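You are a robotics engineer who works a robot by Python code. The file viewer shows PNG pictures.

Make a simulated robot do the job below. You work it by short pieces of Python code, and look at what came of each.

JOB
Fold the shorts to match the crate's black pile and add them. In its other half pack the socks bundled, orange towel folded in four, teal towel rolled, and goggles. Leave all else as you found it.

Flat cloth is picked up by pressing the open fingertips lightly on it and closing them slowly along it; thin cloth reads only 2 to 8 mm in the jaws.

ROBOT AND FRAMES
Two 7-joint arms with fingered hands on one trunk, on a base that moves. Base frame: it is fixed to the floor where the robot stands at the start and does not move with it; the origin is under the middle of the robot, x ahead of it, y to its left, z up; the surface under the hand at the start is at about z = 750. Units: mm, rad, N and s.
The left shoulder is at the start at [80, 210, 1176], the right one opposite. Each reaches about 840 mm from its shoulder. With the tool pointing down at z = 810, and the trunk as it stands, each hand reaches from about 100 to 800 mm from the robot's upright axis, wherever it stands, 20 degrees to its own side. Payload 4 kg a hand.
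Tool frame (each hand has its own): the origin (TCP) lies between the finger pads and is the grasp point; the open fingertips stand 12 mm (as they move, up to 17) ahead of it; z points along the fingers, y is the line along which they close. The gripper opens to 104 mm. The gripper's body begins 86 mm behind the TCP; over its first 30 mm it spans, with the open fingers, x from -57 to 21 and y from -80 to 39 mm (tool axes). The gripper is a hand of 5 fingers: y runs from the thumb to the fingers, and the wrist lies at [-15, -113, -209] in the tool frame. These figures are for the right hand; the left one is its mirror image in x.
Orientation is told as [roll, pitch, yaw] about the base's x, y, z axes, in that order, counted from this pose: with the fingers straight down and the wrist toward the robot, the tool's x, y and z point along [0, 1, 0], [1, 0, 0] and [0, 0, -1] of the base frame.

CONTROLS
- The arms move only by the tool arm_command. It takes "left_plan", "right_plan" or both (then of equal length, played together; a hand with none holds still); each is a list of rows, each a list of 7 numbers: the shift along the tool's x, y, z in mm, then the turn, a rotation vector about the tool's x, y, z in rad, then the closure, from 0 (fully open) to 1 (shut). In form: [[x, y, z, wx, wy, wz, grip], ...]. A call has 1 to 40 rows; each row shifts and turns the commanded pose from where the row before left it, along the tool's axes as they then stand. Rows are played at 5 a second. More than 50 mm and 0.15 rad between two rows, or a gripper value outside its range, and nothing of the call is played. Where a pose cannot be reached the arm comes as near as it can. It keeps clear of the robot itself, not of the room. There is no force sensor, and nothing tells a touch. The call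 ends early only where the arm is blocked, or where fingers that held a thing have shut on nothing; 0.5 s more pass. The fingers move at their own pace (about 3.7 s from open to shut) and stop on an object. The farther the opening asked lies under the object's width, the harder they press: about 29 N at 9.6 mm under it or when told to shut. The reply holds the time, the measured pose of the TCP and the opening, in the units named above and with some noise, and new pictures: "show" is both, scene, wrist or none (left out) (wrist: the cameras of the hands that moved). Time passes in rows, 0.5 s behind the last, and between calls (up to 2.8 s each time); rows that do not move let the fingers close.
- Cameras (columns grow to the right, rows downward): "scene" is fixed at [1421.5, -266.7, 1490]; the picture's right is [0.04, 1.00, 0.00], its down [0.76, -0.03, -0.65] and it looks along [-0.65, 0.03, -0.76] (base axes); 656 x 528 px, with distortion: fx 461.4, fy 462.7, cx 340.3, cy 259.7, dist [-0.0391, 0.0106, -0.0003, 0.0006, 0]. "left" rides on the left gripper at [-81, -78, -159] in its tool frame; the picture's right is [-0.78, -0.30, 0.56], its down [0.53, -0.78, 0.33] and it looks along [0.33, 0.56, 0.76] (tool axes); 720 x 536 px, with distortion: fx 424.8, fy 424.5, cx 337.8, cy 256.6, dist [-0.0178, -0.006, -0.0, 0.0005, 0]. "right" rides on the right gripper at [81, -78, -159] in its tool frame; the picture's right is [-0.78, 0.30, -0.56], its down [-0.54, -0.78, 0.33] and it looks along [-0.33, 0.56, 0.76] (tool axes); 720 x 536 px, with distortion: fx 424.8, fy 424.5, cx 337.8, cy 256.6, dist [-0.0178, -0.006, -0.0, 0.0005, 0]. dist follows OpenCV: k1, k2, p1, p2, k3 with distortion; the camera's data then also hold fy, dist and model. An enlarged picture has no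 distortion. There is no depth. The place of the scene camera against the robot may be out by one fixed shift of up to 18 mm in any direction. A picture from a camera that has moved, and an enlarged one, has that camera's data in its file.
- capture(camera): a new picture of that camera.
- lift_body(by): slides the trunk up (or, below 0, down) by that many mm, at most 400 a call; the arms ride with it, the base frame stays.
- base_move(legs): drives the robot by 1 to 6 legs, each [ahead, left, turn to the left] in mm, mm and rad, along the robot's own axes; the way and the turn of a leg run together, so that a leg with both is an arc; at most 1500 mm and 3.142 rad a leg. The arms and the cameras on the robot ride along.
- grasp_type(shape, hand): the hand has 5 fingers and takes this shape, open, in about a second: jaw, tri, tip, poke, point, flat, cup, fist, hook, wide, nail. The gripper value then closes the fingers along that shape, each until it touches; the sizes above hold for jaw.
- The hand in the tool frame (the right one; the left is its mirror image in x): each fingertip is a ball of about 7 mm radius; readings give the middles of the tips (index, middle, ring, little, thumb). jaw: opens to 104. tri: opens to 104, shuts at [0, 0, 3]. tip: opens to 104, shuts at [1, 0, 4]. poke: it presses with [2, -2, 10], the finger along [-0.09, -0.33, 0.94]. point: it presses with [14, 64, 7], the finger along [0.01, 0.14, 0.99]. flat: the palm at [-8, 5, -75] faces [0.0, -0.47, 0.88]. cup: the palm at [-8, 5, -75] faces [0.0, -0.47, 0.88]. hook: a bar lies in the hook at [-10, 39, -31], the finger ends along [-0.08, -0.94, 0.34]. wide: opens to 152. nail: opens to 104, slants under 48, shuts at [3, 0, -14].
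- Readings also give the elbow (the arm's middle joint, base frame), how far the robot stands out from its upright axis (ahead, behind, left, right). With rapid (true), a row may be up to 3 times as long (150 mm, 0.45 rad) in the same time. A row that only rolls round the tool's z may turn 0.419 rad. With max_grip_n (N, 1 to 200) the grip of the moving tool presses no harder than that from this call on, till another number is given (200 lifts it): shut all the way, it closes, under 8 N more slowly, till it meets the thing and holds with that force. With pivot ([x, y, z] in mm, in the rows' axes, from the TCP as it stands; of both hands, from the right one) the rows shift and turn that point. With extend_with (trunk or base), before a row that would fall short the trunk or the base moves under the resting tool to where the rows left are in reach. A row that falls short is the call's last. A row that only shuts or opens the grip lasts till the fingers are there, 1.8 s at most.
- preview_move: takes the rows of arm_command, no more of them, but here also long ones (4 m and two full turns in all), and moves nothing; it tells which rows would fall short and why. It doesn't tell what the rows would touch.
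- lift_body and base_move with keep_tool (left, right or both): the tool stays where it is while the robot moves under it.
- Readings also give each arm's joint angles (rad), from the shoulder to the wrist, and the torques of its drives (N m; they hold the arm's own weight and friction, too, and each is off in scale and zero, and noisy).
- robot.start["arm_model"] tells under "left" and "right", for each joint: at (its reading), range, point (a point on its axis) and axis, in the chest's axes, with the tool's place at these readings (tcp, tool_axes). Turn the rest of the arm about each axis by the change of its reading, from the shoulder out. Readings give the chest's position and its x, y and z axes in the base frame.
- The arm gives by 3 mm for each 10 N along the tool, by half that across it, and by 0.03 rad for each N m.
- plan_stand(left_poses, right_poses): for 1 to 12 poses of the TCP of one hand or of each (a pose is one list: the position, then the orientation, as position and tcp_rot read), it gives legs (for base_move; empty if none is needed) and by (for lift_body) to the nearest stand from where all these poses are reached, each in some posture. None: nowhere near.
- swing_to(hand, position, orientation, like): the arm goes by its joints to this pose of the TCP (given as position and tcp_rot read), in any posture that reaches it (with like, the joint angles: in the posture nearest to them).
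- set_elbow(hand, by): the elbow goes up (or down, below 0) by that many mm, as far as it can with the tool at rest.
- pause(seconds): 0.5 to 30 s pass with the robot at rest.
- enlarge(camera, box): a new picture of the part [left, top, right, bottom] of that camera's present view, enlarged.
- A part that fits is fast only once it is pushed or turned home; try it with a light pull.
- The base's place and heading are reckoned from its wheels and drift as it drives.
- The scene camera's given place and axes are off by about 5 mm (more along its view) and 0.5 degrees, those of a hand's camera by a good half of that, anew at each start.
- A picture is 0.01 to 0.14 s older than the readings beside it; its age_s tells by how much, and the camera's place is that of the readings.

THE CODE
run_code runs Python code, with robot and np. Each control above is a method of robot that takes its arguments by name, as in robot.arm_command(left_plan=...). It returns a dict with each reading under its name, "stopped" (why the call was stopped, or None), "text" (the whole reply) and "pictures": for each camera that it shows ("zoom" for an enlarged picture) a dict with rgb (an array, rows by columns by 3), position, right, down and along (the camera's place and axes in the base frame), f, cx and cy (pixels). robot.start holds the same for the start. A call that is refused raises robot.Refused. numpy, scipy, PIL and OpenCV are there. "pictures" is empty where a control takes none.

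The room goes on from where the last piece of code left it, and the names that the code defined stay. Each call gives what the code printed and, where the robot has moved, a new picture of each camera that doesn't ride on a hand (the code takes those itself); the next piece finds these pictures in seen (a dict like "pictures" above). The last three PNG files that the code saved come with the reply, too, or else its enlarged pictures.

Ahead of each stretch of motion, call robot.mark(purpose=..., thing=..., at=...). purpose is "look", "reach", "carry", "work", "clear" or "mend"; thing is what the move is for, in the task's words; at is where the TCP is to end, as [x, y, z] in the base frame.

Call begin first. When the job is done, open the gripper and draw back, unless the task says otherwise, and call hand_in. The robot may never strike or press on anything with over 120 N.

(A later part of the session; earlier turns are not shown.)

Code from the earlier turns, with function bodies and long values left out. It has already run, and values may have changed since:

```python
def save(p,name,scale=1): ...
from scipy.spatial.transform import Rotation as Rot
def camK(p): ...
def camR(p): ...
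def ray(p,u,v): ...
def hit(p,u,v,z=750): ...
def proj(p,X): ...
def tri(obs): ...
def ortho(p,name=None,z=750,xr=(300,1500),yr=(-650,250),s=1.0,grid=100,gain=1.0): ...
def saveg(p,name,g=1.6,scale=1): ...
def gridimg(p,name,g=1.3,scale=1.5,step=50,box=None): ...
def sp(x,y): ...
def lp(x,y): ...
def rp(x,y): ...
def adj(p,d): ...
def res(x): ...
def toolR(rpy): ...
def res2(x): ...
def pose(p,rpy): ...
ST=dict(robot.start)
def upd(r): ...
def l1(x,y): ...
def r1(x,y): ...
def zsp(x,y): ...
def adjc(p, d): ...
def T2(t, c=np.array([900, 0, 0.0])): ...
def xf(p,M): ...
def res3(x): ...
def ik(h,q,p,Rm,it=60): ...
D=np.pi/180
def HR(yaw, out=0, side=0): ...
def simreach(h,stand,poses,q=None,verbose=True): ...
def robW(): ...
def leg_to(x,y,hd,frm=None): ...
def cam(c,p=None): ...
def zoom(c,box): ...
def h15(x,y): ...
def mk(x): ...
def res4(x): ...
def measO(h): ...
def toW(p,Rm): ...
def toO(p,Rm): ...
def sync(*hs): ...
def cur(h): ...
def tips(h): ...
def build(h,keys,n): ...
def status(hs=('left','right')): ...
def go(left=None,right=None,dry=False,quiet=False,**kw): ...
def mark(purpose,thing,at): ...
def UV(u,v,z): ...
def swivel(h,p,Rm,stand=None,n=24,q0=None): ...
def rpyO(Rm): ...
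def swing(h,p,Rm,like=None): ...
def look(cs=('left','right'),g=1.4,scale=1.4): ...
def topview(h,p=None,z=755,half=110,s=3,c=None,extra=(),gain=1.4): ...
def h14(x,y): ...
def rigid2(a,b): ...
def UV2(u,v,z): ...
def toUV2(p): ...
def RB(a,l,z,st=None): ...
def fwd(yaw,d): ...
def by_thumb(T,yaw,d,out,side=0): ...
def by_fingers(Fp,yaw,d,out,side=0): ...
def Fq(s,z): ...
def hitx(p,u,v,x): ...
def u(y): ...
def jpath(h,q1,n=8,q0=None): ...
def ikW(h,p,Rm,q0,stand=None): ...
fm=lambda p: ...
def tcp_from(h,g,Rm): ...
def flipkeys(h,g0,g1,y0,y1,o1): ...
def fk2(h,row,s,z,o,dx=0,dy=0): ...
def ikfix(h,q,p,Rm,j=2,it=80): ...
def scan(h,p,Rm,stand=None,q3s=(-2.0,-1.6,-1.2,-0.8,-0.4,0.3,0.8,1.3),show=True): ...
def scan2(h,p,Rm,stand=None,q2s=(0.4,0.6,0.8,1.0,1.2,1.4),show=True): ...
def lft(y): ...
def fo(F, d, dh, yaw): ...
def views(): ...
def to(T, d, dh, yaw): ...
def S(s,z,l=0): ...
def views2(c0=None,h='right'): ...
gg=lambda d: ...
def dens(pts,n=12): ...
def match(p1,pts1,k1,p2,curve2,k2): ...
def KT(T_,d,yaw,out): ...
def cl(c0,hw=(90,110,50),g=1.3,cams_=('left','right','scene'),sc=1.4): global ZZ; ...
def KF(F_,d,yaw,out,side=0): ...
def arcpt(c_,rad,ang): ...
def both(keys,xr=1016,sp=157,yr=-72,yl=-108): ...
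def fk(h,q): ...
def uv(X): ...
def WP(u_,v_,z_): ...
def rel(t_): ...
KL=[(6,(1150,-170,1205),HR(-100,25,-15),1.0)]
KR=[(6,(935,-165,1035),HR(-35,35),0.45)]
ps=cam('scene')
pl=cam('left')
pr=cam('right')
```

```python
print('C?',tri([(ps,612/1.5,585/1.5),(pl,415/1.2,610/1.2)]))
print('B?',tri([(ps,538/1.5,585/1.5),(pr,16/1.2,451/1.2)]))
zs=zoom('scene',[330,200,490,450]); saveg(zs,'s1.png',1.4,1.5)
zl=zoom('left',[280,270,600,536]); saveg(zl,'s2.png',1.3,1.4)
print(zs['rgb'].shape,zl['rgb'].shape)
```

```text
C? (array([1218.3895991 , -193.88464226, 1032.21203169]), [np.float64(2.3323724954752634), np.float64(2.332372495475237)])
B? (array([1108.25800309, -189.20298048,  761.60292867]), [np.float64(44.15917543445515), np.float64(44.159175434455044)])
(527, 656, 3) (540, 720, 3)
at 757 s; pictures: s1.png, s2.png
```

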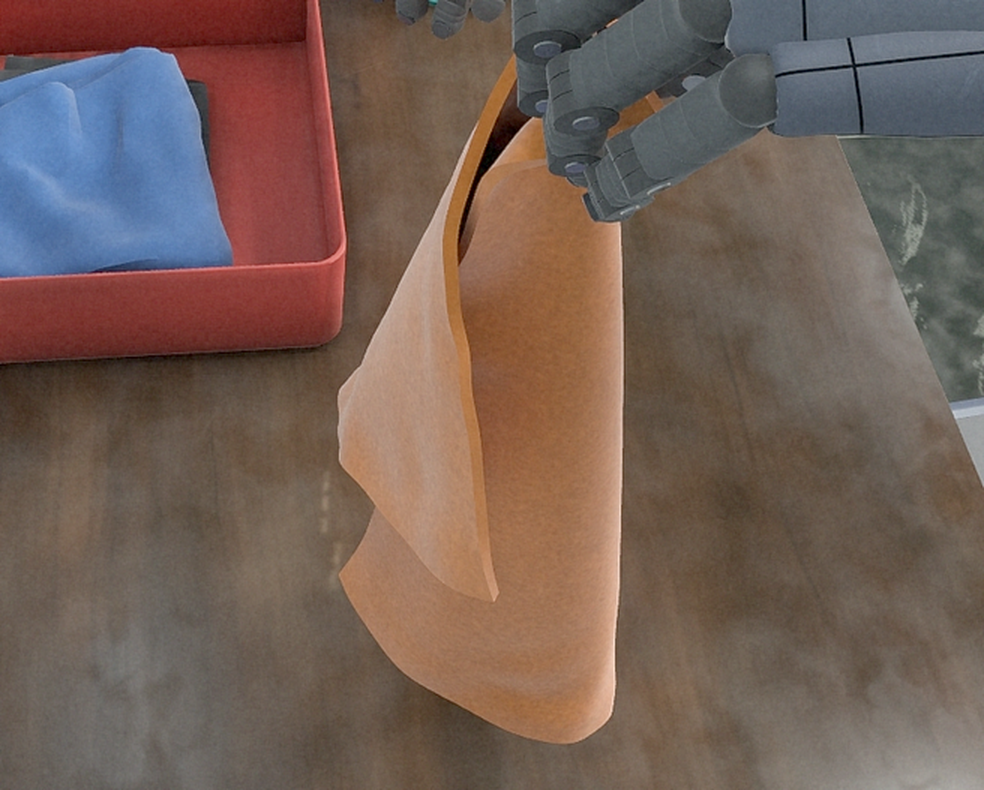

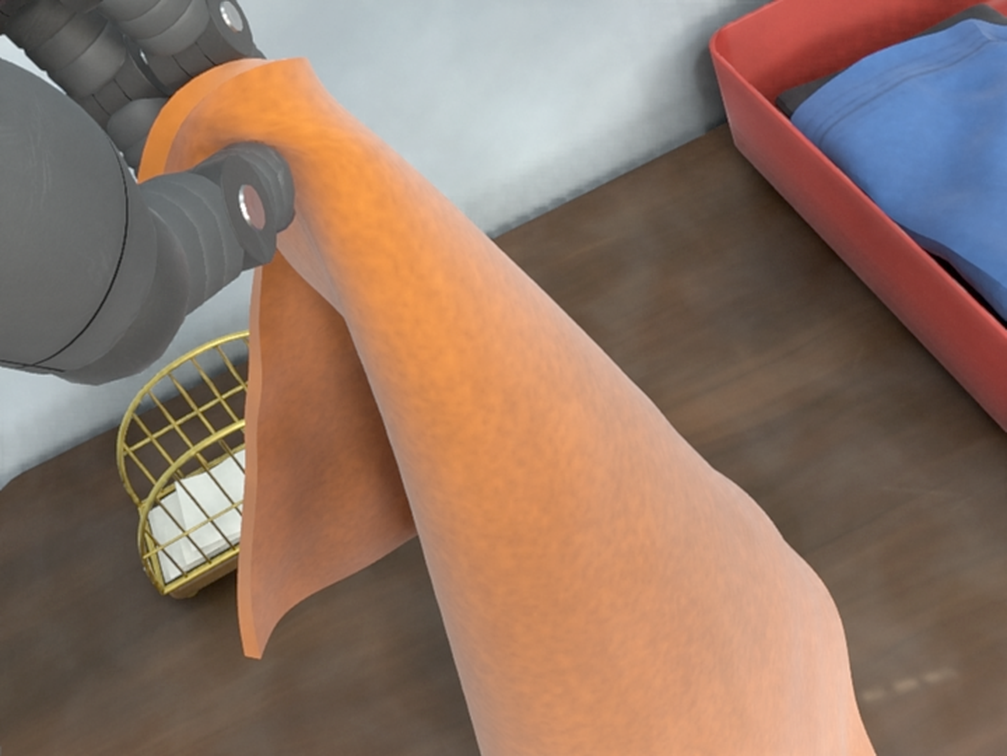

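```python
for j in robot.start['arm_model']['left']['joints'] if 'joints' in robot.start['arm_model']['left'] else []: print(j['range'])
print(robot.start['arm_model']['left'].keys())
qL=ST['left_joint angles']; qR=ST['right_joint angles']
for yaw in (-120,-140,-160,-180,-200,-220):
    for sd in (0,25,40):
        q,e,el=ikW('left',(1100,-110,1210),HR(yaw,22,sd),qL); print(yaw,sd,round(e,1),q.round(2),el.round())
for yaw in (0,-20,-40,-60):
    for sd in (30,45,60):
        q,e,el=ikW('right',(1050,-140,1010),HR(yaw,15,sd),qR); print('R',yaw,sd,round(e,1),q.round(2),el.round())
```

```text
dict_keys(['at', 'range', 'point', 'axis', 'slides', 'tcp', 'tool_axes'])
-120 0 0.0 [ 0.9   1.79 -1.08  1.67  1.62 -1.03  0.27] [1409.  222. 1235.]
-120 25 0.0 [ 0.89  1.96 -1.16  1.82  1.35 -1.    0.31] [1397.  229. 1284.]
-120 40 0.0 [ 0.87  2.06 -1.24  1.91  1.15 -1.    0.36] [1383.  231. 1313.]
-140 0 0.0 [ 0.81  1.66 -0.98  1.46  1.9  -1.17 -0.28] [1400.  196. 1194.]
-140 25 0.0 [ 0.9   1.74 -1.05  1.71  1.67 -0.98 -0.32] [1412.  222. 1219.]
-140 40 0.0 [ 0.96  1.81 -1.12  1.85  1.48 -0.84 -0.29] [1417.  241. 1240.]
-160 0 0.1 [ 0.67  1.63 -0.92  1.17  2.08 -1.44 -0.69] [1373.  161. 1182.]
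-160 25 0.0 [ 0.8   1.6  -0.93  1.49  1.94 -1.19 -0.86] [1398.  194. 1173.]
-160 40 0.0 [ 0.89  1.57 -0.97  1.66  1.84 -1.02 -0.96] [1412.  217. 1167.]
-180 0 0.0 [ 0.48  1.68 -0.89  0.81  2.19 -1.76 -1.04] [1331.  122. 1197.]
-180 25 0.0 [ 0.65  1.57 -0.85  1.19  2.11 -1.5  -1.24] [1370.  158. 1164.]
-180 40 0.0 [ 0.75  1.49 -0.84  1.38  2.07 -1.34 -1.39] [1386.  180. 1140.]
-200 0 77.4 [ 0.7   1.93 -1.5   1.09  2.83 -1.38 -1.41] [1369.  185. 1283.]
-200 25 0.3 [ 0.47  1.63 -0.82  0.81  2.21 -1.84 -1.56] [1328.  120. 1184.]
-200 40 0.0 [ 0.57  1.53 -0.78  1.03  2.2  -1.69 -1.71] [1351.  140. 1151.]
-220 0 119.3 [ 0.65  1.96 -1.54  1.09  2.83 -1.46 -1.62] [1357.  177. 1292.]
-220 25 93.0 [ 0.76  1.89 -1.45  1.19  2.83 -1.35 -1.93] [1382.  196. 1270.]
-220 40 275.0 [ 0.98  1.96 -1.61  1.93  1.55  0.17  0.07] [1405.  255. 1293.]
R 0 30 0.1 [ 0.09  1.4  -1.1   0.54  2.08 -1.5  -0.79] [ 725.   12. 1118.]
R 0 45 5.4 [-0.05  1.43 -1.07  0.18  2.17 -1.68 -0.79] [ 768.   12. 1128.]
R 0 60 49.5 [ 0.17  1.24 -1.    0.65  2.14 -1.51 -0.42] [ 702.   27. 1072.]
R -20 30 0.1 [ 0.35  1.34 -1.26  1.03  2.02 -1.07 -0.38] [ 648.   28. 1103.]
R -20 45 0.2 [ 0.29  1.3  -1.21  0.84  2.18 -1.2  -0.39] [ 666.   27. 1090.]
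R -20 60 0.0 [ 0.2   1.22 -1.03  0.63  2.18 -1.37 -0.34] [ 695.   30. 1067.]
R -40 30 0.1 [ 0.49  1.3  -1.33  1.38  1.61 -0.79  0.22] [ 610.   45. 1093.]
R -40 45 0.0 [ 0.5   1.21 -1.27  1.27  1.85 -0.82  0.09] [ 613.   54. 1066.]
R -40 60 0.0 [ 0.48  1.12 -1.22  1.16  2.07 -0.87  0.  ] [ 621.   63. 1041.]
R -60 30 0.0 [ 0.49  1.18 -1.27  1.61  0.91 -0.89  0.93] [ 616.   56. 1058.]
R -60 45 0.2 [ 0.57  1.1  -1.3   1.58  1.12 -0.7   0.87] [ 600.   75. 1039.]
R -60 60 0.0 [ 0.63  1.03 -1.33  1.52  1.43 -0.54  0.71] [ 592.   92. 1020.]
at 757 s; pictures: none, as the robot has not moved
```

```python
KL=[(8,(1125,-125,1210),HR(-130,18,30),1.0)]
go(left=KL,dry=True)
mark('carry','orange towel',(1125,-125,1210))
go(left=KL)
ps=cam('scene'); pl=cam('left'); pr=cam('right')
saveg(ps,'s.png',1.2,1.5); saveg(pl,'l.png',1.2,1.2); saveg(pr,'r.png',1.2,1.2)
```

```text
left max step 6.5 rot 0.117
every row is in reach
left fingertips at the last pose, as now bent (base frame): [[1142.0, -119.0, 1207.0], [1157.0, -124.0, 1216.0], [1170.0, -130.0, 1227.0], [1176.0, -131.0, 1244.0], [1156.0, -110.0, 1209.0]]
left model: max err 0.3 lowest elbow [1411.  224. 1227.] last elbow [1405.  229. 1262.] q [ 0.91  1.88 -1.14  1.72  1.48 -0.99 -0.08]
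left at [1124.2 -125.5 1211.3] off [-0.8 -0.5  1.3] rot off [0.3 0.3 0. ] open 3.9 elbow [1401.  206. 1222.] q [ 0.84  1.75 -1.01  1.73  1.37 -1.14 -0.1 ] tq [0.49, 9.22, 5.18, -1.58, -0.54, 1.19, 0.04]
   tips [[-6.4, 12.3, 4.2], [11.4, 6.6, 1.8], [27.9, 4.5, 0.1], [41.9, 5.1, -11.9], [-2.7, -5.3, 1.0]] low z [1201.  1210.2 1219.2 1236.2 1200.7]
t 761.9 chest z 1178.0
at 762 s; pictures: scene, s.png, l.png, r.png
```

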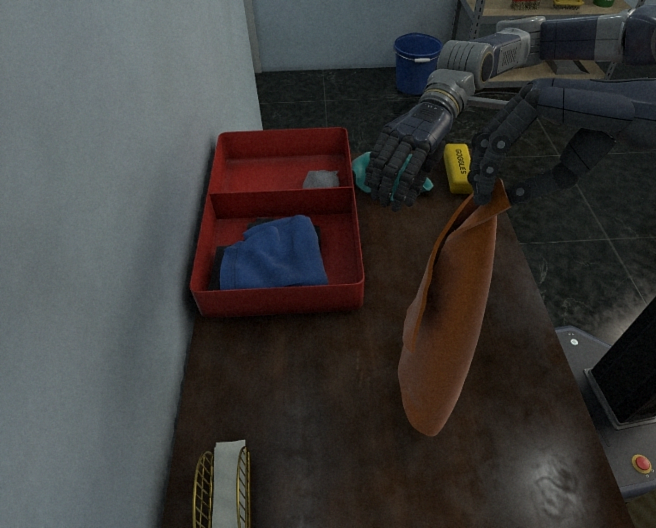

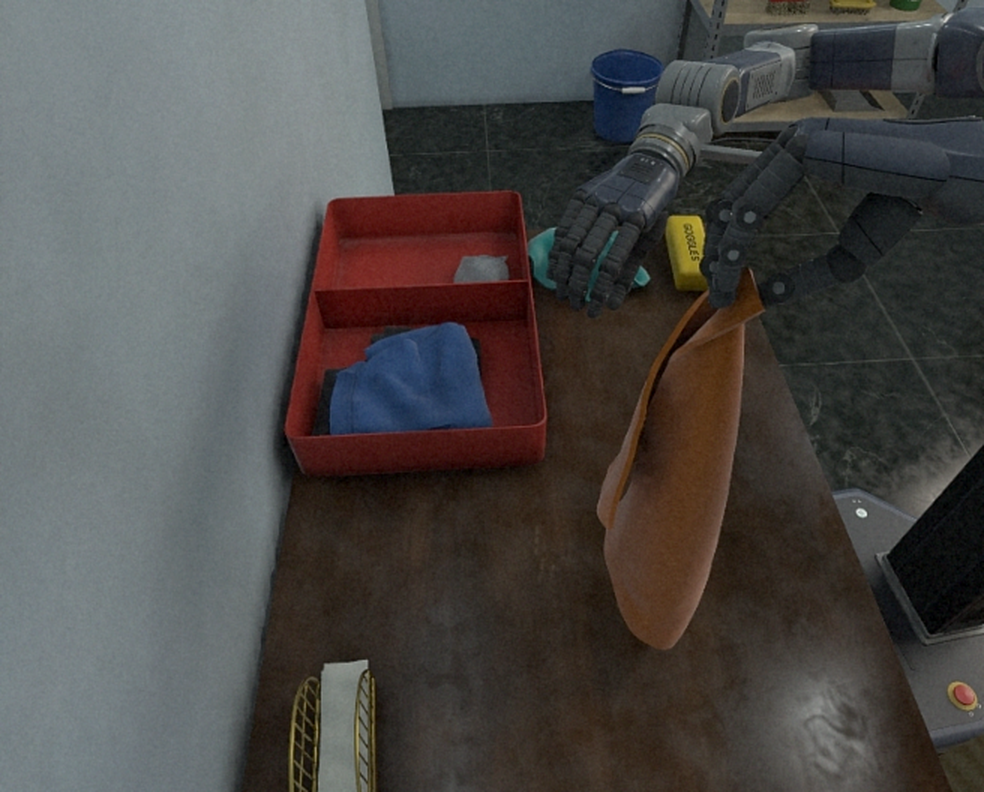

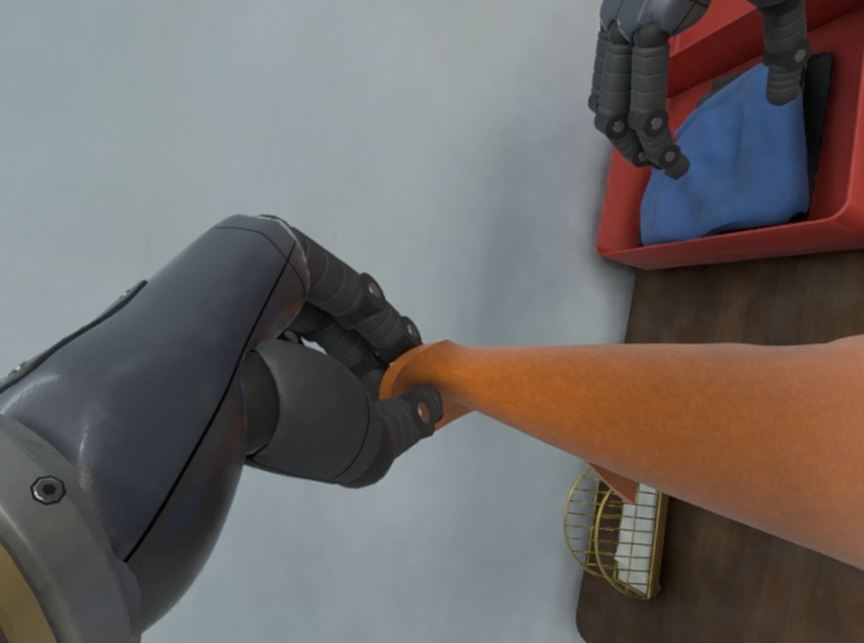

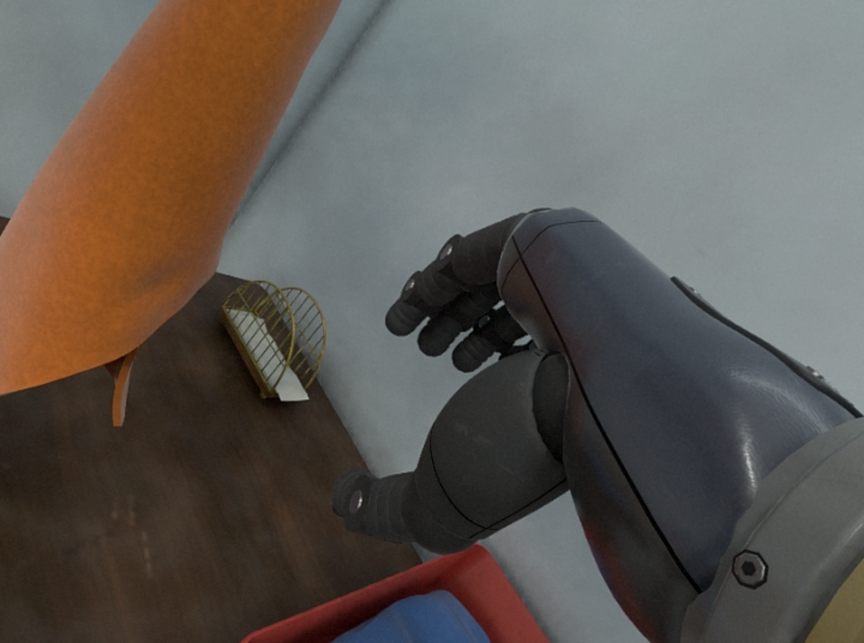

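```python
print('C?',tri([(ps,607/1.5,530/1.5),(pl,635/1.2,500/1.2)]))
zs=zoom('scene',[370,170,530,450]); saveg(zs,'s1.png',1.4,1.5)
zl=zoom('left',[440,330,620,465]); saveg(zl,'s2.png',1.3,1.0)
zr=zoom('right',[0,200,240,380]); saveg(zr,'s3.png',1.3,1.0)
print(np.round(robot.start['arm_model']['left']['range'],2))
```

```text
C? (array([1169.83467799, -191.941547  , 1023.95820743]), [np.float64(0.18043672739738262), np.float64(0.18043672739700556)])
[[-1.87  1.87]
 [-1.15  2.16]
 [-2.57  2.57]
 [ 0.03  2.57]
 [-2.86  2.86]
 [-2.01  2.01]
 [-3.    3.  ]]
at 766 s; pictures: s1.png, s2.png, s3.png
```

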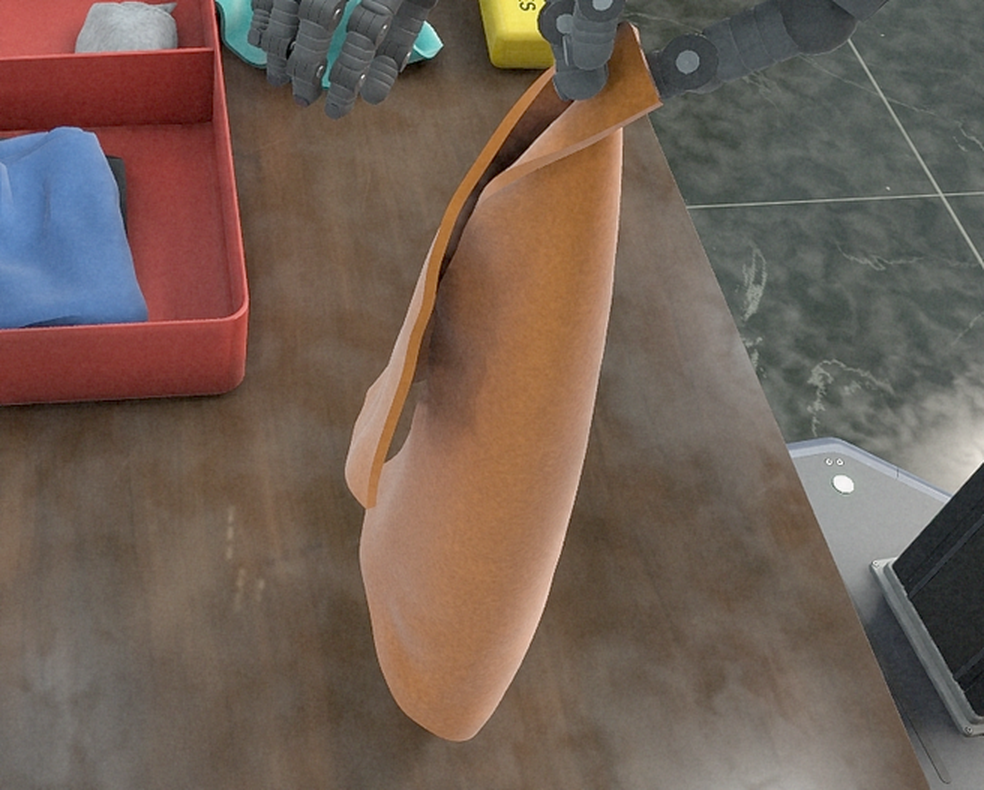

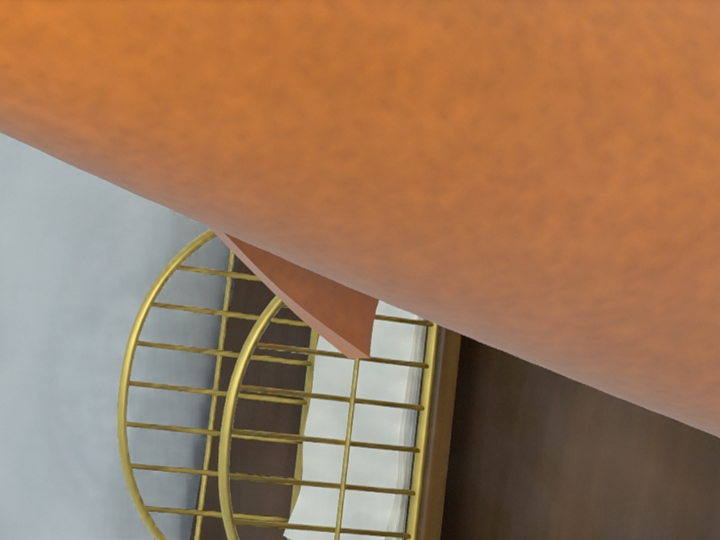

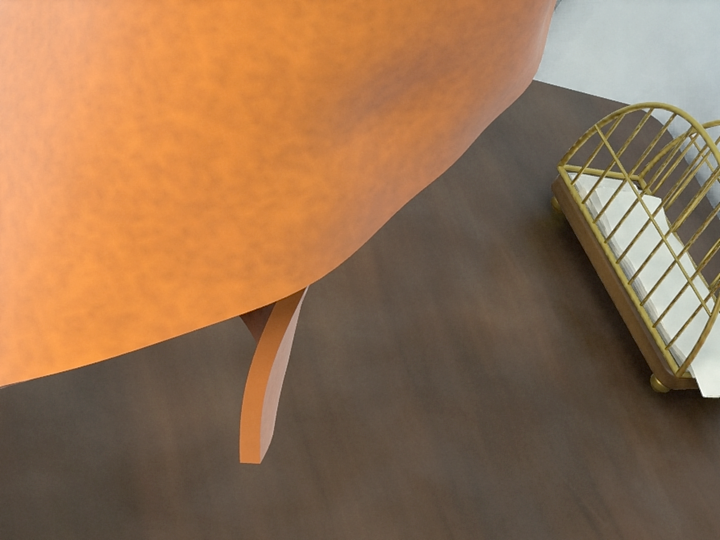

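```python
rngL=np.array(robot.start['arm_model']['left']['range']); rngR=np.array(robot.start['arm_model']['right']['range'])
def marg(q,rg): return np.minimum(q-rg[:,0],rg[:,1]-q).min()
qL=ST['left_joint angles']; qR=ST['right_joint angles']
res=[]
for yawL in (-190,-200,-210):
  for x in (1020,1060,1100):
    for y in (-90,-40,10):
      for sdL in (30,45):
        P=np.array([x,y,1210.]); a=(yawL+130)
        Rz=Rot.from_euler('z',a*D).as_matrix()
        pin=P+Rz@np.array([46-24*np.cos(-20*D),-66-24*np.sin(-20*D),-187+15])
        q1,e1,el1=ikW('left',P,HR(yawL,18,sdL),qL)
        q2,e2,el2=ikW('right',pin,HR(-20+a+90-12,8,42),qR)
        if e1<1 and e2<1: res.append((min(marg(q1,rngL),marg(q2,rngR)),yawL,x,y,sdL,q1.round(2),q2.round(2)))
for r_ in sorted(res,key=lambda t:-t[0])[:25]: print(round(r_[0],2),*r_[1:])
```

```text
0.6 -200 1020 10 45 [ 0.73  1.41 -0.76  1.74  2.13 -1.37 -1.32] [ 0.56  1.27 -1.19  1.31  2.1  -1.4  -0.23]
0.54 -190 1100 10 45 [ 0.94  1.37 -0.71  1.77  2.15 -1.44 -1.31] [ 0.2   1.35 -1.17  0.96  2.13 -1.47 -0.37]
0.54 -200 1060 10 45 [ 0.8   1.39 -0.73  1.7   2.19 -1.47 -1.39] [ 0.48  1.35 -1.3   1.27  2.19 -1.28 -0.24]
0.52 -200 1060 -40 45 [ 0.71  1.43 -0.76  1.51  2.15 -1.48 -1.5 ] [ 0.35  1.33 -1.15  0.99  2.1  -1.44 -0.33]
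0.52 -200 1020 -40 45 [ 0.64  1.44 -0.79  1.55  2.11 -1.4  -1.44] [ 0.45  1.32 -1.16  1.04  2.12 -1.49 -0.36]
0.5 -200 1020 10 30 [ 0.64  1.51 -0.79  1.58  2.19 -1.5  -1.16] [ 0.56  1.27 -1.19  1.31  2.1  -1.4  -0.23]
0.5 -190 1060 10 30 [ 0.79  1.49 -0.76  1.67  2.15 -1.47 -1.07] [ 0.31  1.33 -1.18  1.04  2.15 -1.5  -0.38]
0.5 -190 1060 10 45 [ 0.87  1.4  -0.74  1.83  2.09 -1.34 -1.23] [ 0.31  1.33 -1.18  1.04  2.15 -1.5  -0.38]
0.5 -210 1020 10 45 [ 0.65  1.41 -0.75  1.61  2.22 -1.51 -1.48] [ 0.73  1.31 -1.32  1.51  2.12 -1.18 -0.1 ]
0.47 -200 1020 -40 30 [ 0.55  1.54 -0.82  1.38  2.16 -1.54 -1.28] [ 0.45  1.32 -1.16  1.04  2.12 -1.49 -0.36]
0.46 -210 1020 -40 45 [ 0.56  1.45 -0.78  1.4   2.2  -1.54 -1.6 ] [ 0.62  1.34 -1.29  1.27  2.16 -1.26 -0.21]
0.46 -200 1060 -90 45 [ 0.61  1.47 -0.79  1.3   2.13 -1.51 -1.62] [ 0.2   1.41 -1.11  0.64  2.11 -1.55 -0.49]
0.46 -190 1020 10 30 [ 0.71  1.52 -0.79  1.7   2.1  -1.39 -0.99] [ 0.42  1.32 -1.18  1.1   2.17 -1.55 -0.4 ]
0.46 -190 1020 10 45 [ 0.79  1.44 -0.78  1.87  2.02 -1.25 -1.14] [ 0.42  1.32 -1.18  1.1   2.17 -1.55 -0.4 ]
0.45 -190 1100 10 30 [ 0.86  1.47 -0.73  1.62  2.2  -1.56 -1.14] [ 0.2   1.35 -1.17  0.96  2.13 -1.47 -0.37]
0.44 -200 1100 10 45 [ 0.87  1.37 -0.7   1.64  2.23 -1.56 -1.46] [ 0.37  1.36 -1.29  1.21  2.16 -1.24 -0.21]
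0.43 -200 1100 -40 45 [ 0.77  1.42 -0.74  1.46  2.19 -1.58 -1.56] [ 0.26  1.4  -1.26  0.93  2.2  -1.35 -0.35]
0.42 -200 1020 -90 30 [ 0.45  1.59 -0.84  1.14  2.13 -1.58 -1.41] [ 0.3   1.4  -1.12  0.7   2.13 -1.59 -0.51]
0.42 -200 1020 -90 45 [ 0.54  1.48 -0.81  1.34  2.09 -1.43 -1.56] [ 0.3   1.4  -1.12  0.7   2.13 -1.59 -0.51]
0.42 -190 1100 -40 30 [ 0.76  1.51 -0.78  1.43  2.15 -1.57 -1.25] [ 0.07  1.42 -1.13  0.6   2.14 -1.59 -0.54]
0.42 -190 1100 -40 45 [ 0.84  1.41 -0.75  1.6   2.1  -1.43 -1.41] [ 0.07  1.42 -1.13  0.6   2.14 -1.59 -0.54]
0.42 -210 1020 -90 45 [ 0.47  1.5  -0.79  1.17  2.17 -1.59 -1.72] [ 0.49  1.38 -1.26  0.99  2.19 -1.35 -0.33]
0.42 -200 1060 10 30 [ 0.72  1.49 -0.76  1.55  2.23 -1.59 -1.22] [ 0.48  1.35 -1.3   1.27  2.19 -1.28 -0.24]
0.41 -200 1100 -90 45 [ 0.66  1.47 -0.76  1.24  2.16 -1.6  -1.68] [ 0.09  1.43 -1.1   0.55  2.1  -1.51 -0.5 ]
0.41 -210 1060 10 45 [ 0.72  1.39 -0.72  1.57  2.27 -1.6  -1.53] [ 0.61  1.32 -1.32  1.48  2.08 -1.12 -0.04]
at 766 s; pictures: none, as the robot has not moved
```

```python
KL=[(12,(1050,-30,1210),HR(-200,18,38),1.0)]
KR=[(12,(968,-178,1068),HR(-8,8,42),0.55)]
go(left=KL,right=KR,dry=True)
```

```text
left max step 10.1 rot 0.102
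right max step 4.0 rot 0.088
every row is in reach
left fingertips at the last pose, as now bent (base frame): [[1064.0, -12.0, 1208.0], [1066.0, -27.0, 1219.0], [1065.0, -39.0, 1230.0], [1066.0, -44.0, 1248.0], [1079.0, -21.0, 1208.0]]
right fingertips at the last pose, as now bent (base frame): [[1034.0, -169.0, 1073.0], [1032.0, -181.0, 1061.0], [1031.0, -197.0, 1053.0], [1030.0, -215.0, 1053.0], [964.0, -160.0, 1061.0]]
left model: max err 0.0 lowest elbow [1369.  162. 1133.] last elbow [1369.  162. 1133.] q [ 0.67  1.47 -0.77  1.49  2.16 -1.53 -1.38]
right model: max err 13.5 lowest elbow [ 525.  111. 1080.] last elbow [ 709.    7. 1167.] q [ 0.14  1.56 -1.19  0.29  2.22 -1.74 -0.69]
at 767 s; pictures: scene
```

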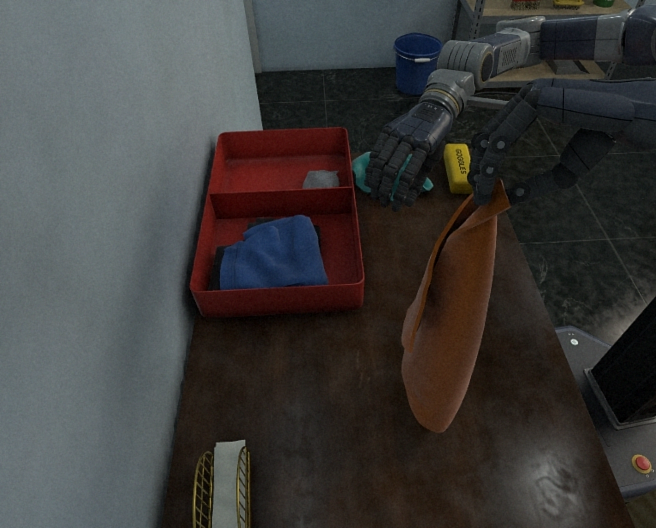

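```python
KL=[(12,(1050,0,1210),HR(-200,18,38),1.0)]
KR=[(6,(940,-160,1050),HR(-26,22,20),0.5),(12,(968,-142,1062),HR(-14,10,40),0.55)]
go(left=KL,right=KR,dry=True)
mark('reach','orange towel',(968,-142,1062))
go(left=KL,right=KR)
ps=cam('scene'); pl=cam('left'); pr=cam('right')
saveg(ps,'s.png',1.2,1.5); saveg(pl,'l.png',1.2,1.2); saveg(pr,'r.png',1.2,1.2)
```

```text
left max step 12.1 rot 0.102
right max step 7.8 rot 0.084
every row is in reach
left fingertips at the last pose, as now bent (base frame): [[1063.0, 18.0, 1208.0], [1065.0, 3.0, 1219.0], [1064.0, -9.0, 1230.0], [1065.0, -14.0, 1248.0], [1078.0, 9.0, 1208.0]]
right fingertips at the last pose, as now bent (base frame): [[1032.0, -137.0, 1068.0], [1030.0, -150.0, 1057.0], [1027.0, -165.0, 1049.0], [1023.0, -183.0, 1049.0], [964.0, -120.0, 1054.0]]
left model: max err 0.0 lowest elbow [1379.  174. 1126.] last elbow [1379.  174. 1126.] q [ 0.72  1.44 -0.75  1.61  2.18 -1.51 -1.31]
right model: max err 0.0 lowest elbow [ 523.  115. 1077.] last elbow [ 644.   22. 1138.] q [ 0.36  1.46 -1.19  0.75  2.22 -1.52 -0.49]
left at [ 1.0494e+03 -1.0000e-01  1.2122e+03] off [-0.6 -0.1  2.2] rot off [ 0.3  0.3 -0. ] open 3.7 elbow [1377.  174. 1126.] q [ 0.72  1.44 -0.73  1.61  2.18 -1.52 -1.3 ] tq [0.22, 9.92, 4.12, -0.44, 0.55, 1.15, 0.06]
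   tips [[-6.4, 12.3, 4.2], [10.8, 4.8, 1.9], [27.9, 4.5, 0.1], [41.9, 5.1, -11.9], [-3.3, -3.7, 0.9]] low z [1201.2 1211.6 1223.4 1241.1 1201.6]
right at [ 967.6 -141.  1062. ] off [-0.4  1.   0. ] rot off [-0.4 -0.2  0.1] open 47.2 elbow [ 640.   24. 1133.] q [ 0.37  1.44 -1.16  0.79  2.18 -1.52 -0.47] tq [0.03, 14.13, 5.73, 2.1, 0.76, 0.58, -0.03]
   tips [[5.6, 29.5, 4.4], [-11.3, 31.1, 4.5], [-27.2, 30.8, 0.5], [-42.6, 32.1, -11.9], [-0.1, -31.7, 2.4]] low z [1059.4 1048.7 1041.6 1041.3 1048.7]
t 769.6 chest z 1178.8
at 770 s; pictures: scene, s.png, l.png, r.png
```

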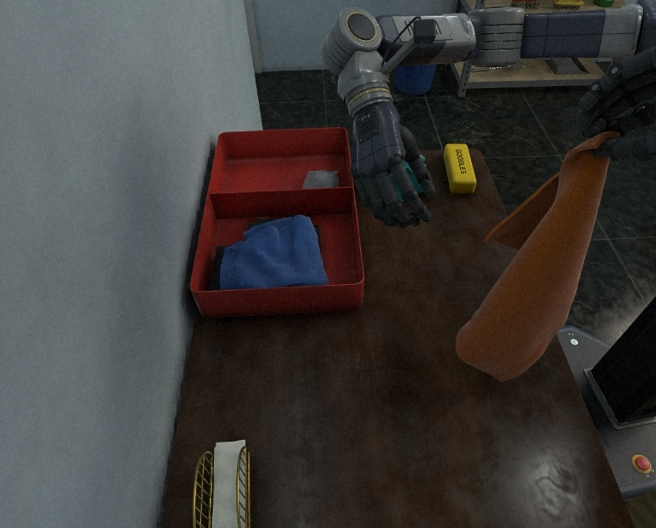

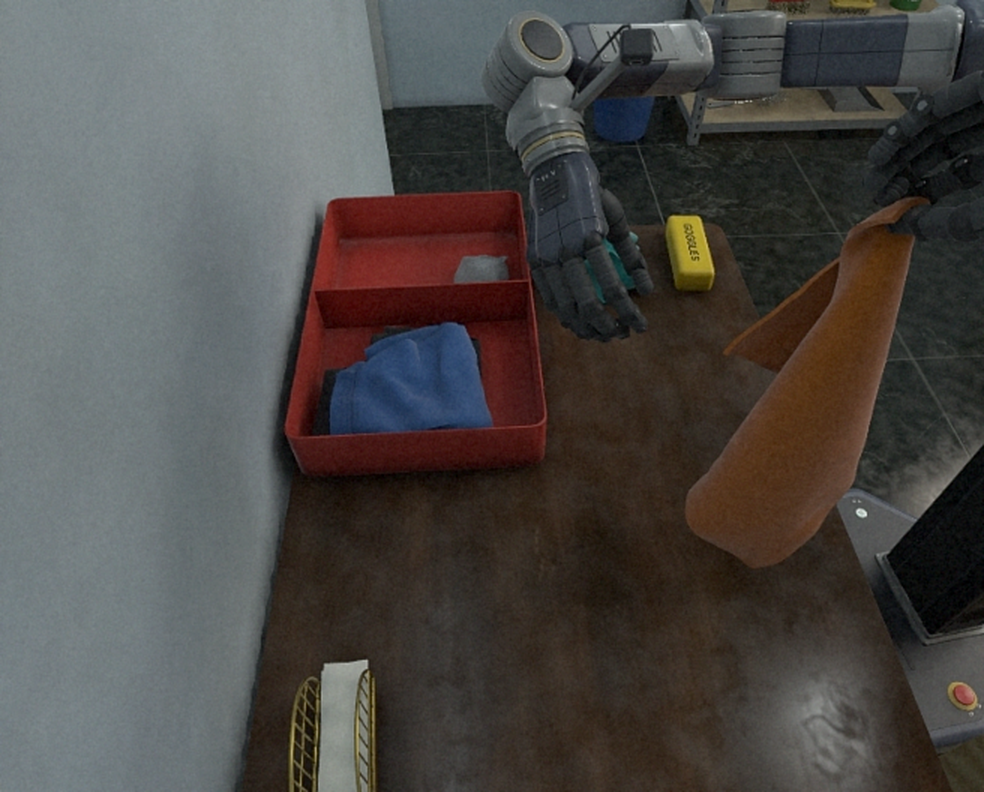

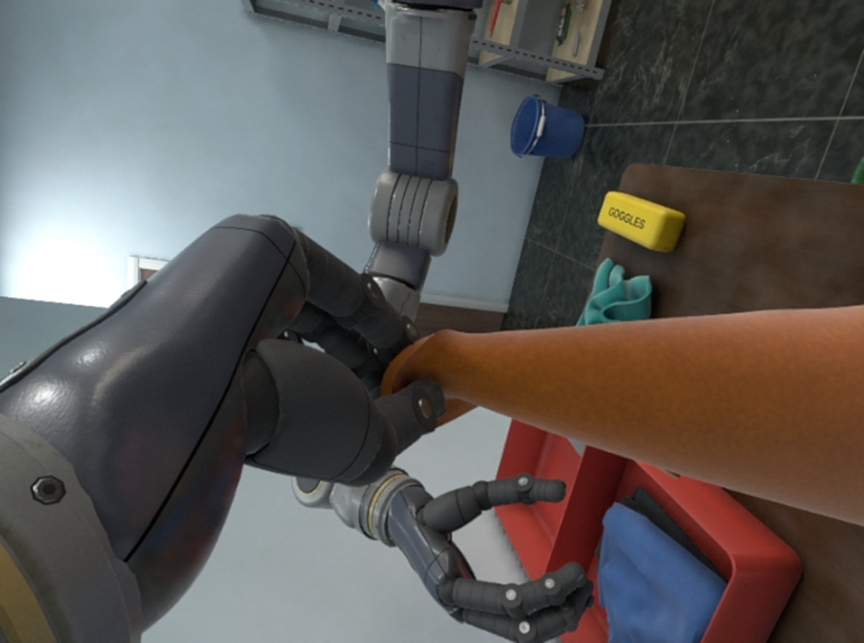

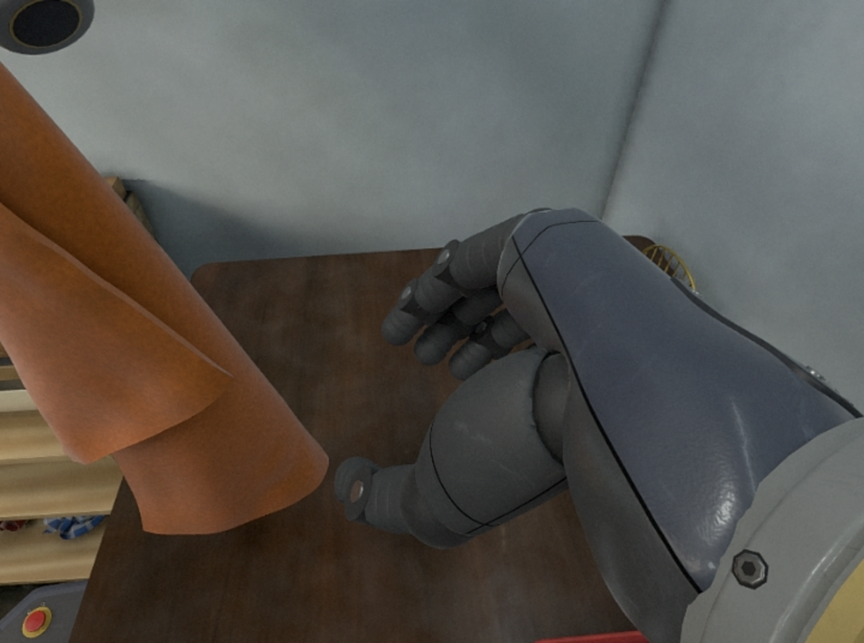

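```python
zs=zoom('scene',[465,150,625,290]); saveg(zs,'s1.png',1.4,1.5)
zr=zoom('right',[0,140,340,420]); saveg(zr,'s2.png',1.3,1.4)
print(tri([(ps,724/1.5,352/1.5),(pr,234/1.2,376/1.2)]))
```

```text
(array([1005.37911218,  -66.23494554, 1033.96311953]), [np.float64(0.41338888028248866), np.float64(0.4133888802825547)])
at 774 s; pictures: s1.png, s2.png
```

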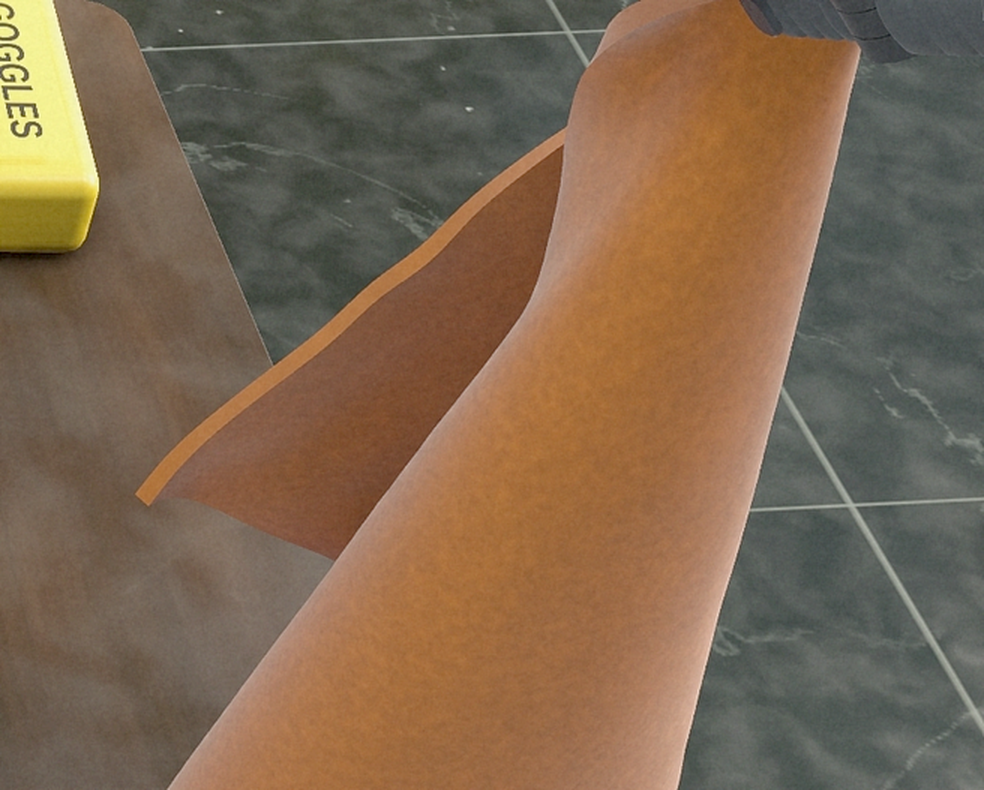

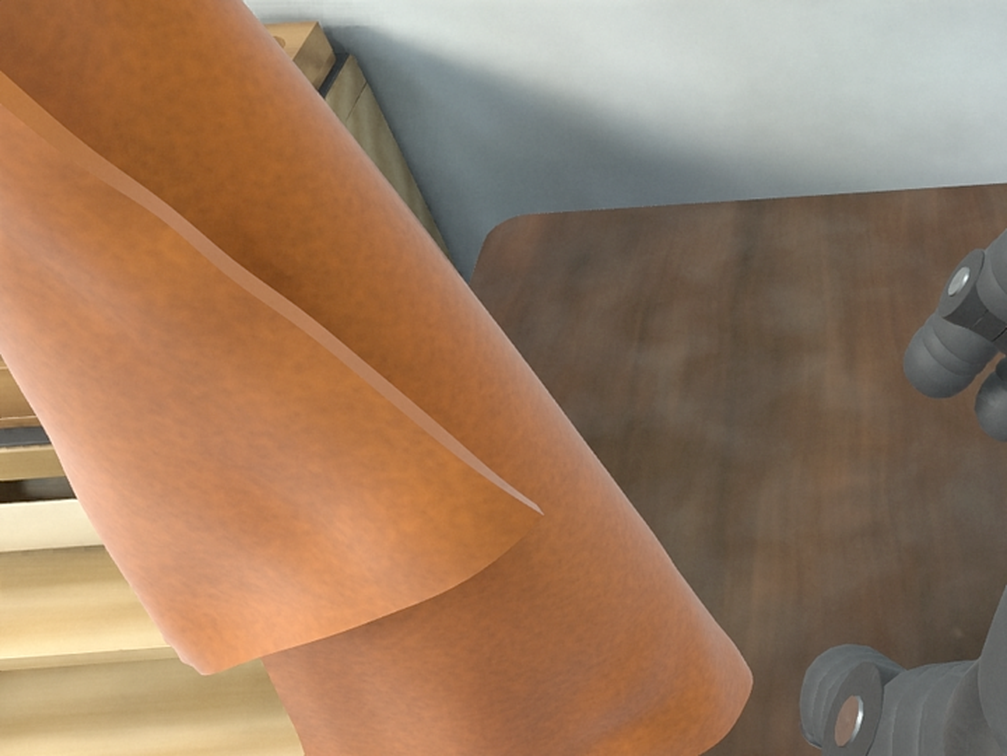

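```python
print(tri([(zs,143/1.5,498/1.5),(zr,542/1.4,513/1.4)]))
E1_=match(zs,[(190,443),(260,387),(340,323),(420,256),(500,185),(560,137)],1.5,zr,[(540,510),(480,466),(400,400),(320,333),(240,277),(160,208),(80,152),(0,88)],1.4)
E2_=match(zs,[(200,503),(250,523),(330,557)],1.5,zr,[(542,515),(500,555),(450,590),(380,617),(300,645),(210,673)],1.4)
# inner cone silhouette (left outline in scene, right outline in right cam)
E3_=match(zs,[(530,305),(450,410),(380,500),(300,610)],1.5,zr,[(245,0),(330,105),(440,250),(540,385),(650,540),(750,670)],1.4)
```

```text
(array([1000.74289516,  -58.44988554, 1023.15563457]), [np.float64(2.2895370786302154), np.float64(2.289537078630277)])
(190, 443) [ 998.8  -52.7 1038.8] 0.06 [500. 481.]
(260, 387) [1001.1  -42.1 1059.2] 0.05 [413. 411.]
(340, 323) [1003.8  -30.8 1081.3] 0.14 [307. 324.]
(420, 256) [1005.3  -20.1 1101.7] 0.24 [193. 237.]
(500, 185) [1006.4   -9.8 1122.2] 0.13 [ 60. 136.]
(560, 137) [1007.    -3.4 1132.6] 3.0 [ 0. 88.]
(200, 503) [ 995.9  -43.5 1014.4] 0.13 [492. 561.]
(250, 523) [ 994.   -27.8 1004.3] 0.0 [432. 597.]
(330, 557) [995.2  -4.5 991.6] 0.17 [353. 626.]
(530, 305) [1046.4  -20.  1123.2] 2.7 [245.   0.]
(450, 410) [1048.1  -26.2 1097.6] 0.32 [330. 105.]
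(380, 500) [1047.4  -32.1 1069.8] 0.3 [412. 214.]
(300, 610) [1047.2  -39.  1033.7] 0.06 [498. 329.]
at 774 s; pictures: none, as the robot has not moved
```

```python
zs=zoom('scene',[465,150,625,290]); saveg(zs,'s1.png',1.4,1.0)
zr=zoom('right',[0,140,340,420]); saveg(zr,'s2.png',1.3,1.0)
Fq=np.array([1013,-33,1034.])
p1,R1,g1=KF(Fq,46,-8,6,44); p2,R2,g2=KF((1006,-31,1033),14,-8,6,44)
KR=[(3,p1+[-4,-42,18],R1,g1),(7,p1,R1,g1),(12,p2,R2,0.95),(14,p2,R2,1.0)]
print(p1,p2); go(right=KR,dry=True)
```

```text
[ 989.78239553  -30.8410691  1035.1321926 ] [ 998.37819871  -32.20611898 1035.33525634]
right max step 28.5 rot 0.058
every row is in reach
right fingertips at the last pose, as now bent (base frame): [[1055.0, -20.0, 1039.0], [1054.0, -33.0, 1027.0], [1053.0, -46.0, 1018.0], [1051.0, -66.0, 1017.0], [993.0, -14.0, 1031.0]]
right model: max err 0.1 lowest elbow [ 619.   39. 1098.] last elbow [ 626.   36. 1099.] q [ 0.44  1.32 -1.23  1.17  2.17 -1.45 -0.3 ]
at 774 s; pictures: scene, s1.png, s2.png
```

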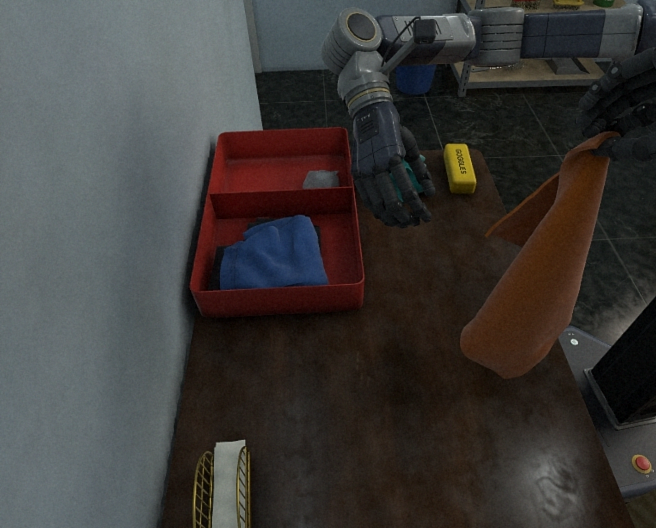

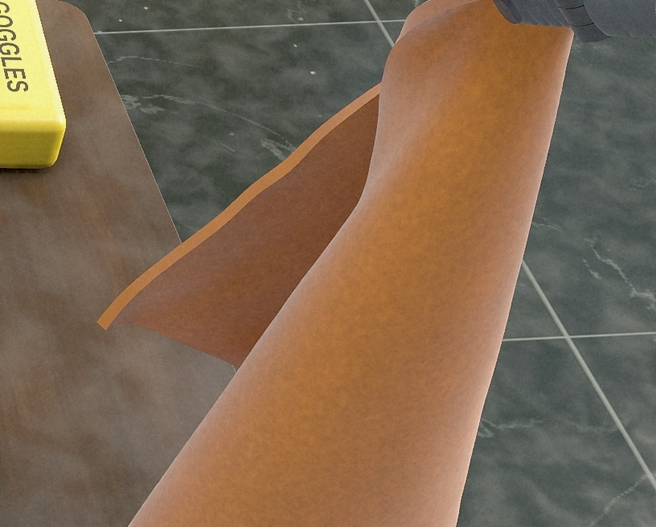

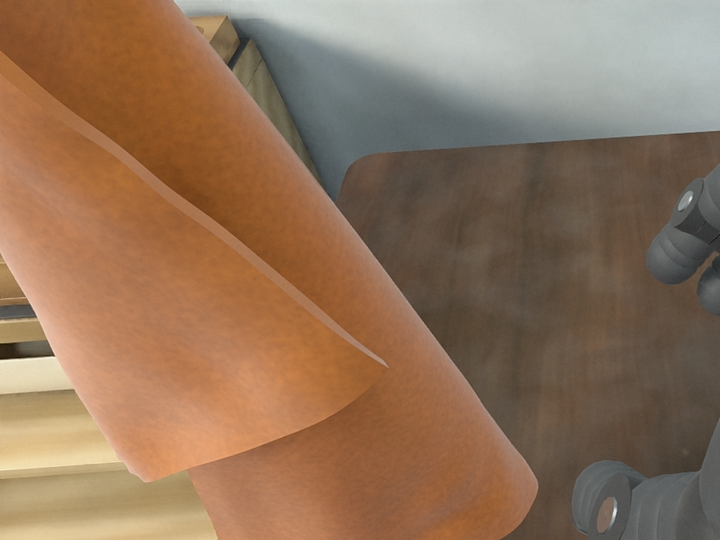

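```python
print(tri([(zs,102,327),(zr,387,366)]))
mark('reach','orange towel',p2)
go(right=[(3,p1+[-3,-42,16],R1,g1),(7,p1,R1,g1)])
cl((1000,-35,1035),hw=(110,130,60))
```

```text
(array([1000.24807245,  -57.58380012, 1024.63380562]), [np.float64(0.9666668130266256), np.float64(0.9666668130266367)])
right at [ 989.4  -29.5 1034.3] off [-0.4  1.3 -0.8] rot off [-0.   0.   0.2] open 31.4 elbow [ 616.   40. 1099.] q [ 0.47  1.33 -1.24  1.2   2.19 -1.44 -0.3 ] tq [0.45, 11.85, 6.92, 2.52, 0.73, 0.72, 0.01]
   tips [[6.2, 22.6, 4.4], [-11.7, 22.9, 4.5], [-26.7, 24.4, 1.4], [-42.2, 26.7, -12.0], [-0.2, -23.8, 2.7]] low z [1030.1 1017.7 1009.6 1008.6 1023.4]
t 775.4 chest z 1177.5
at 776 s; pictures: scene, s1.png, s2.png, s3.png
```

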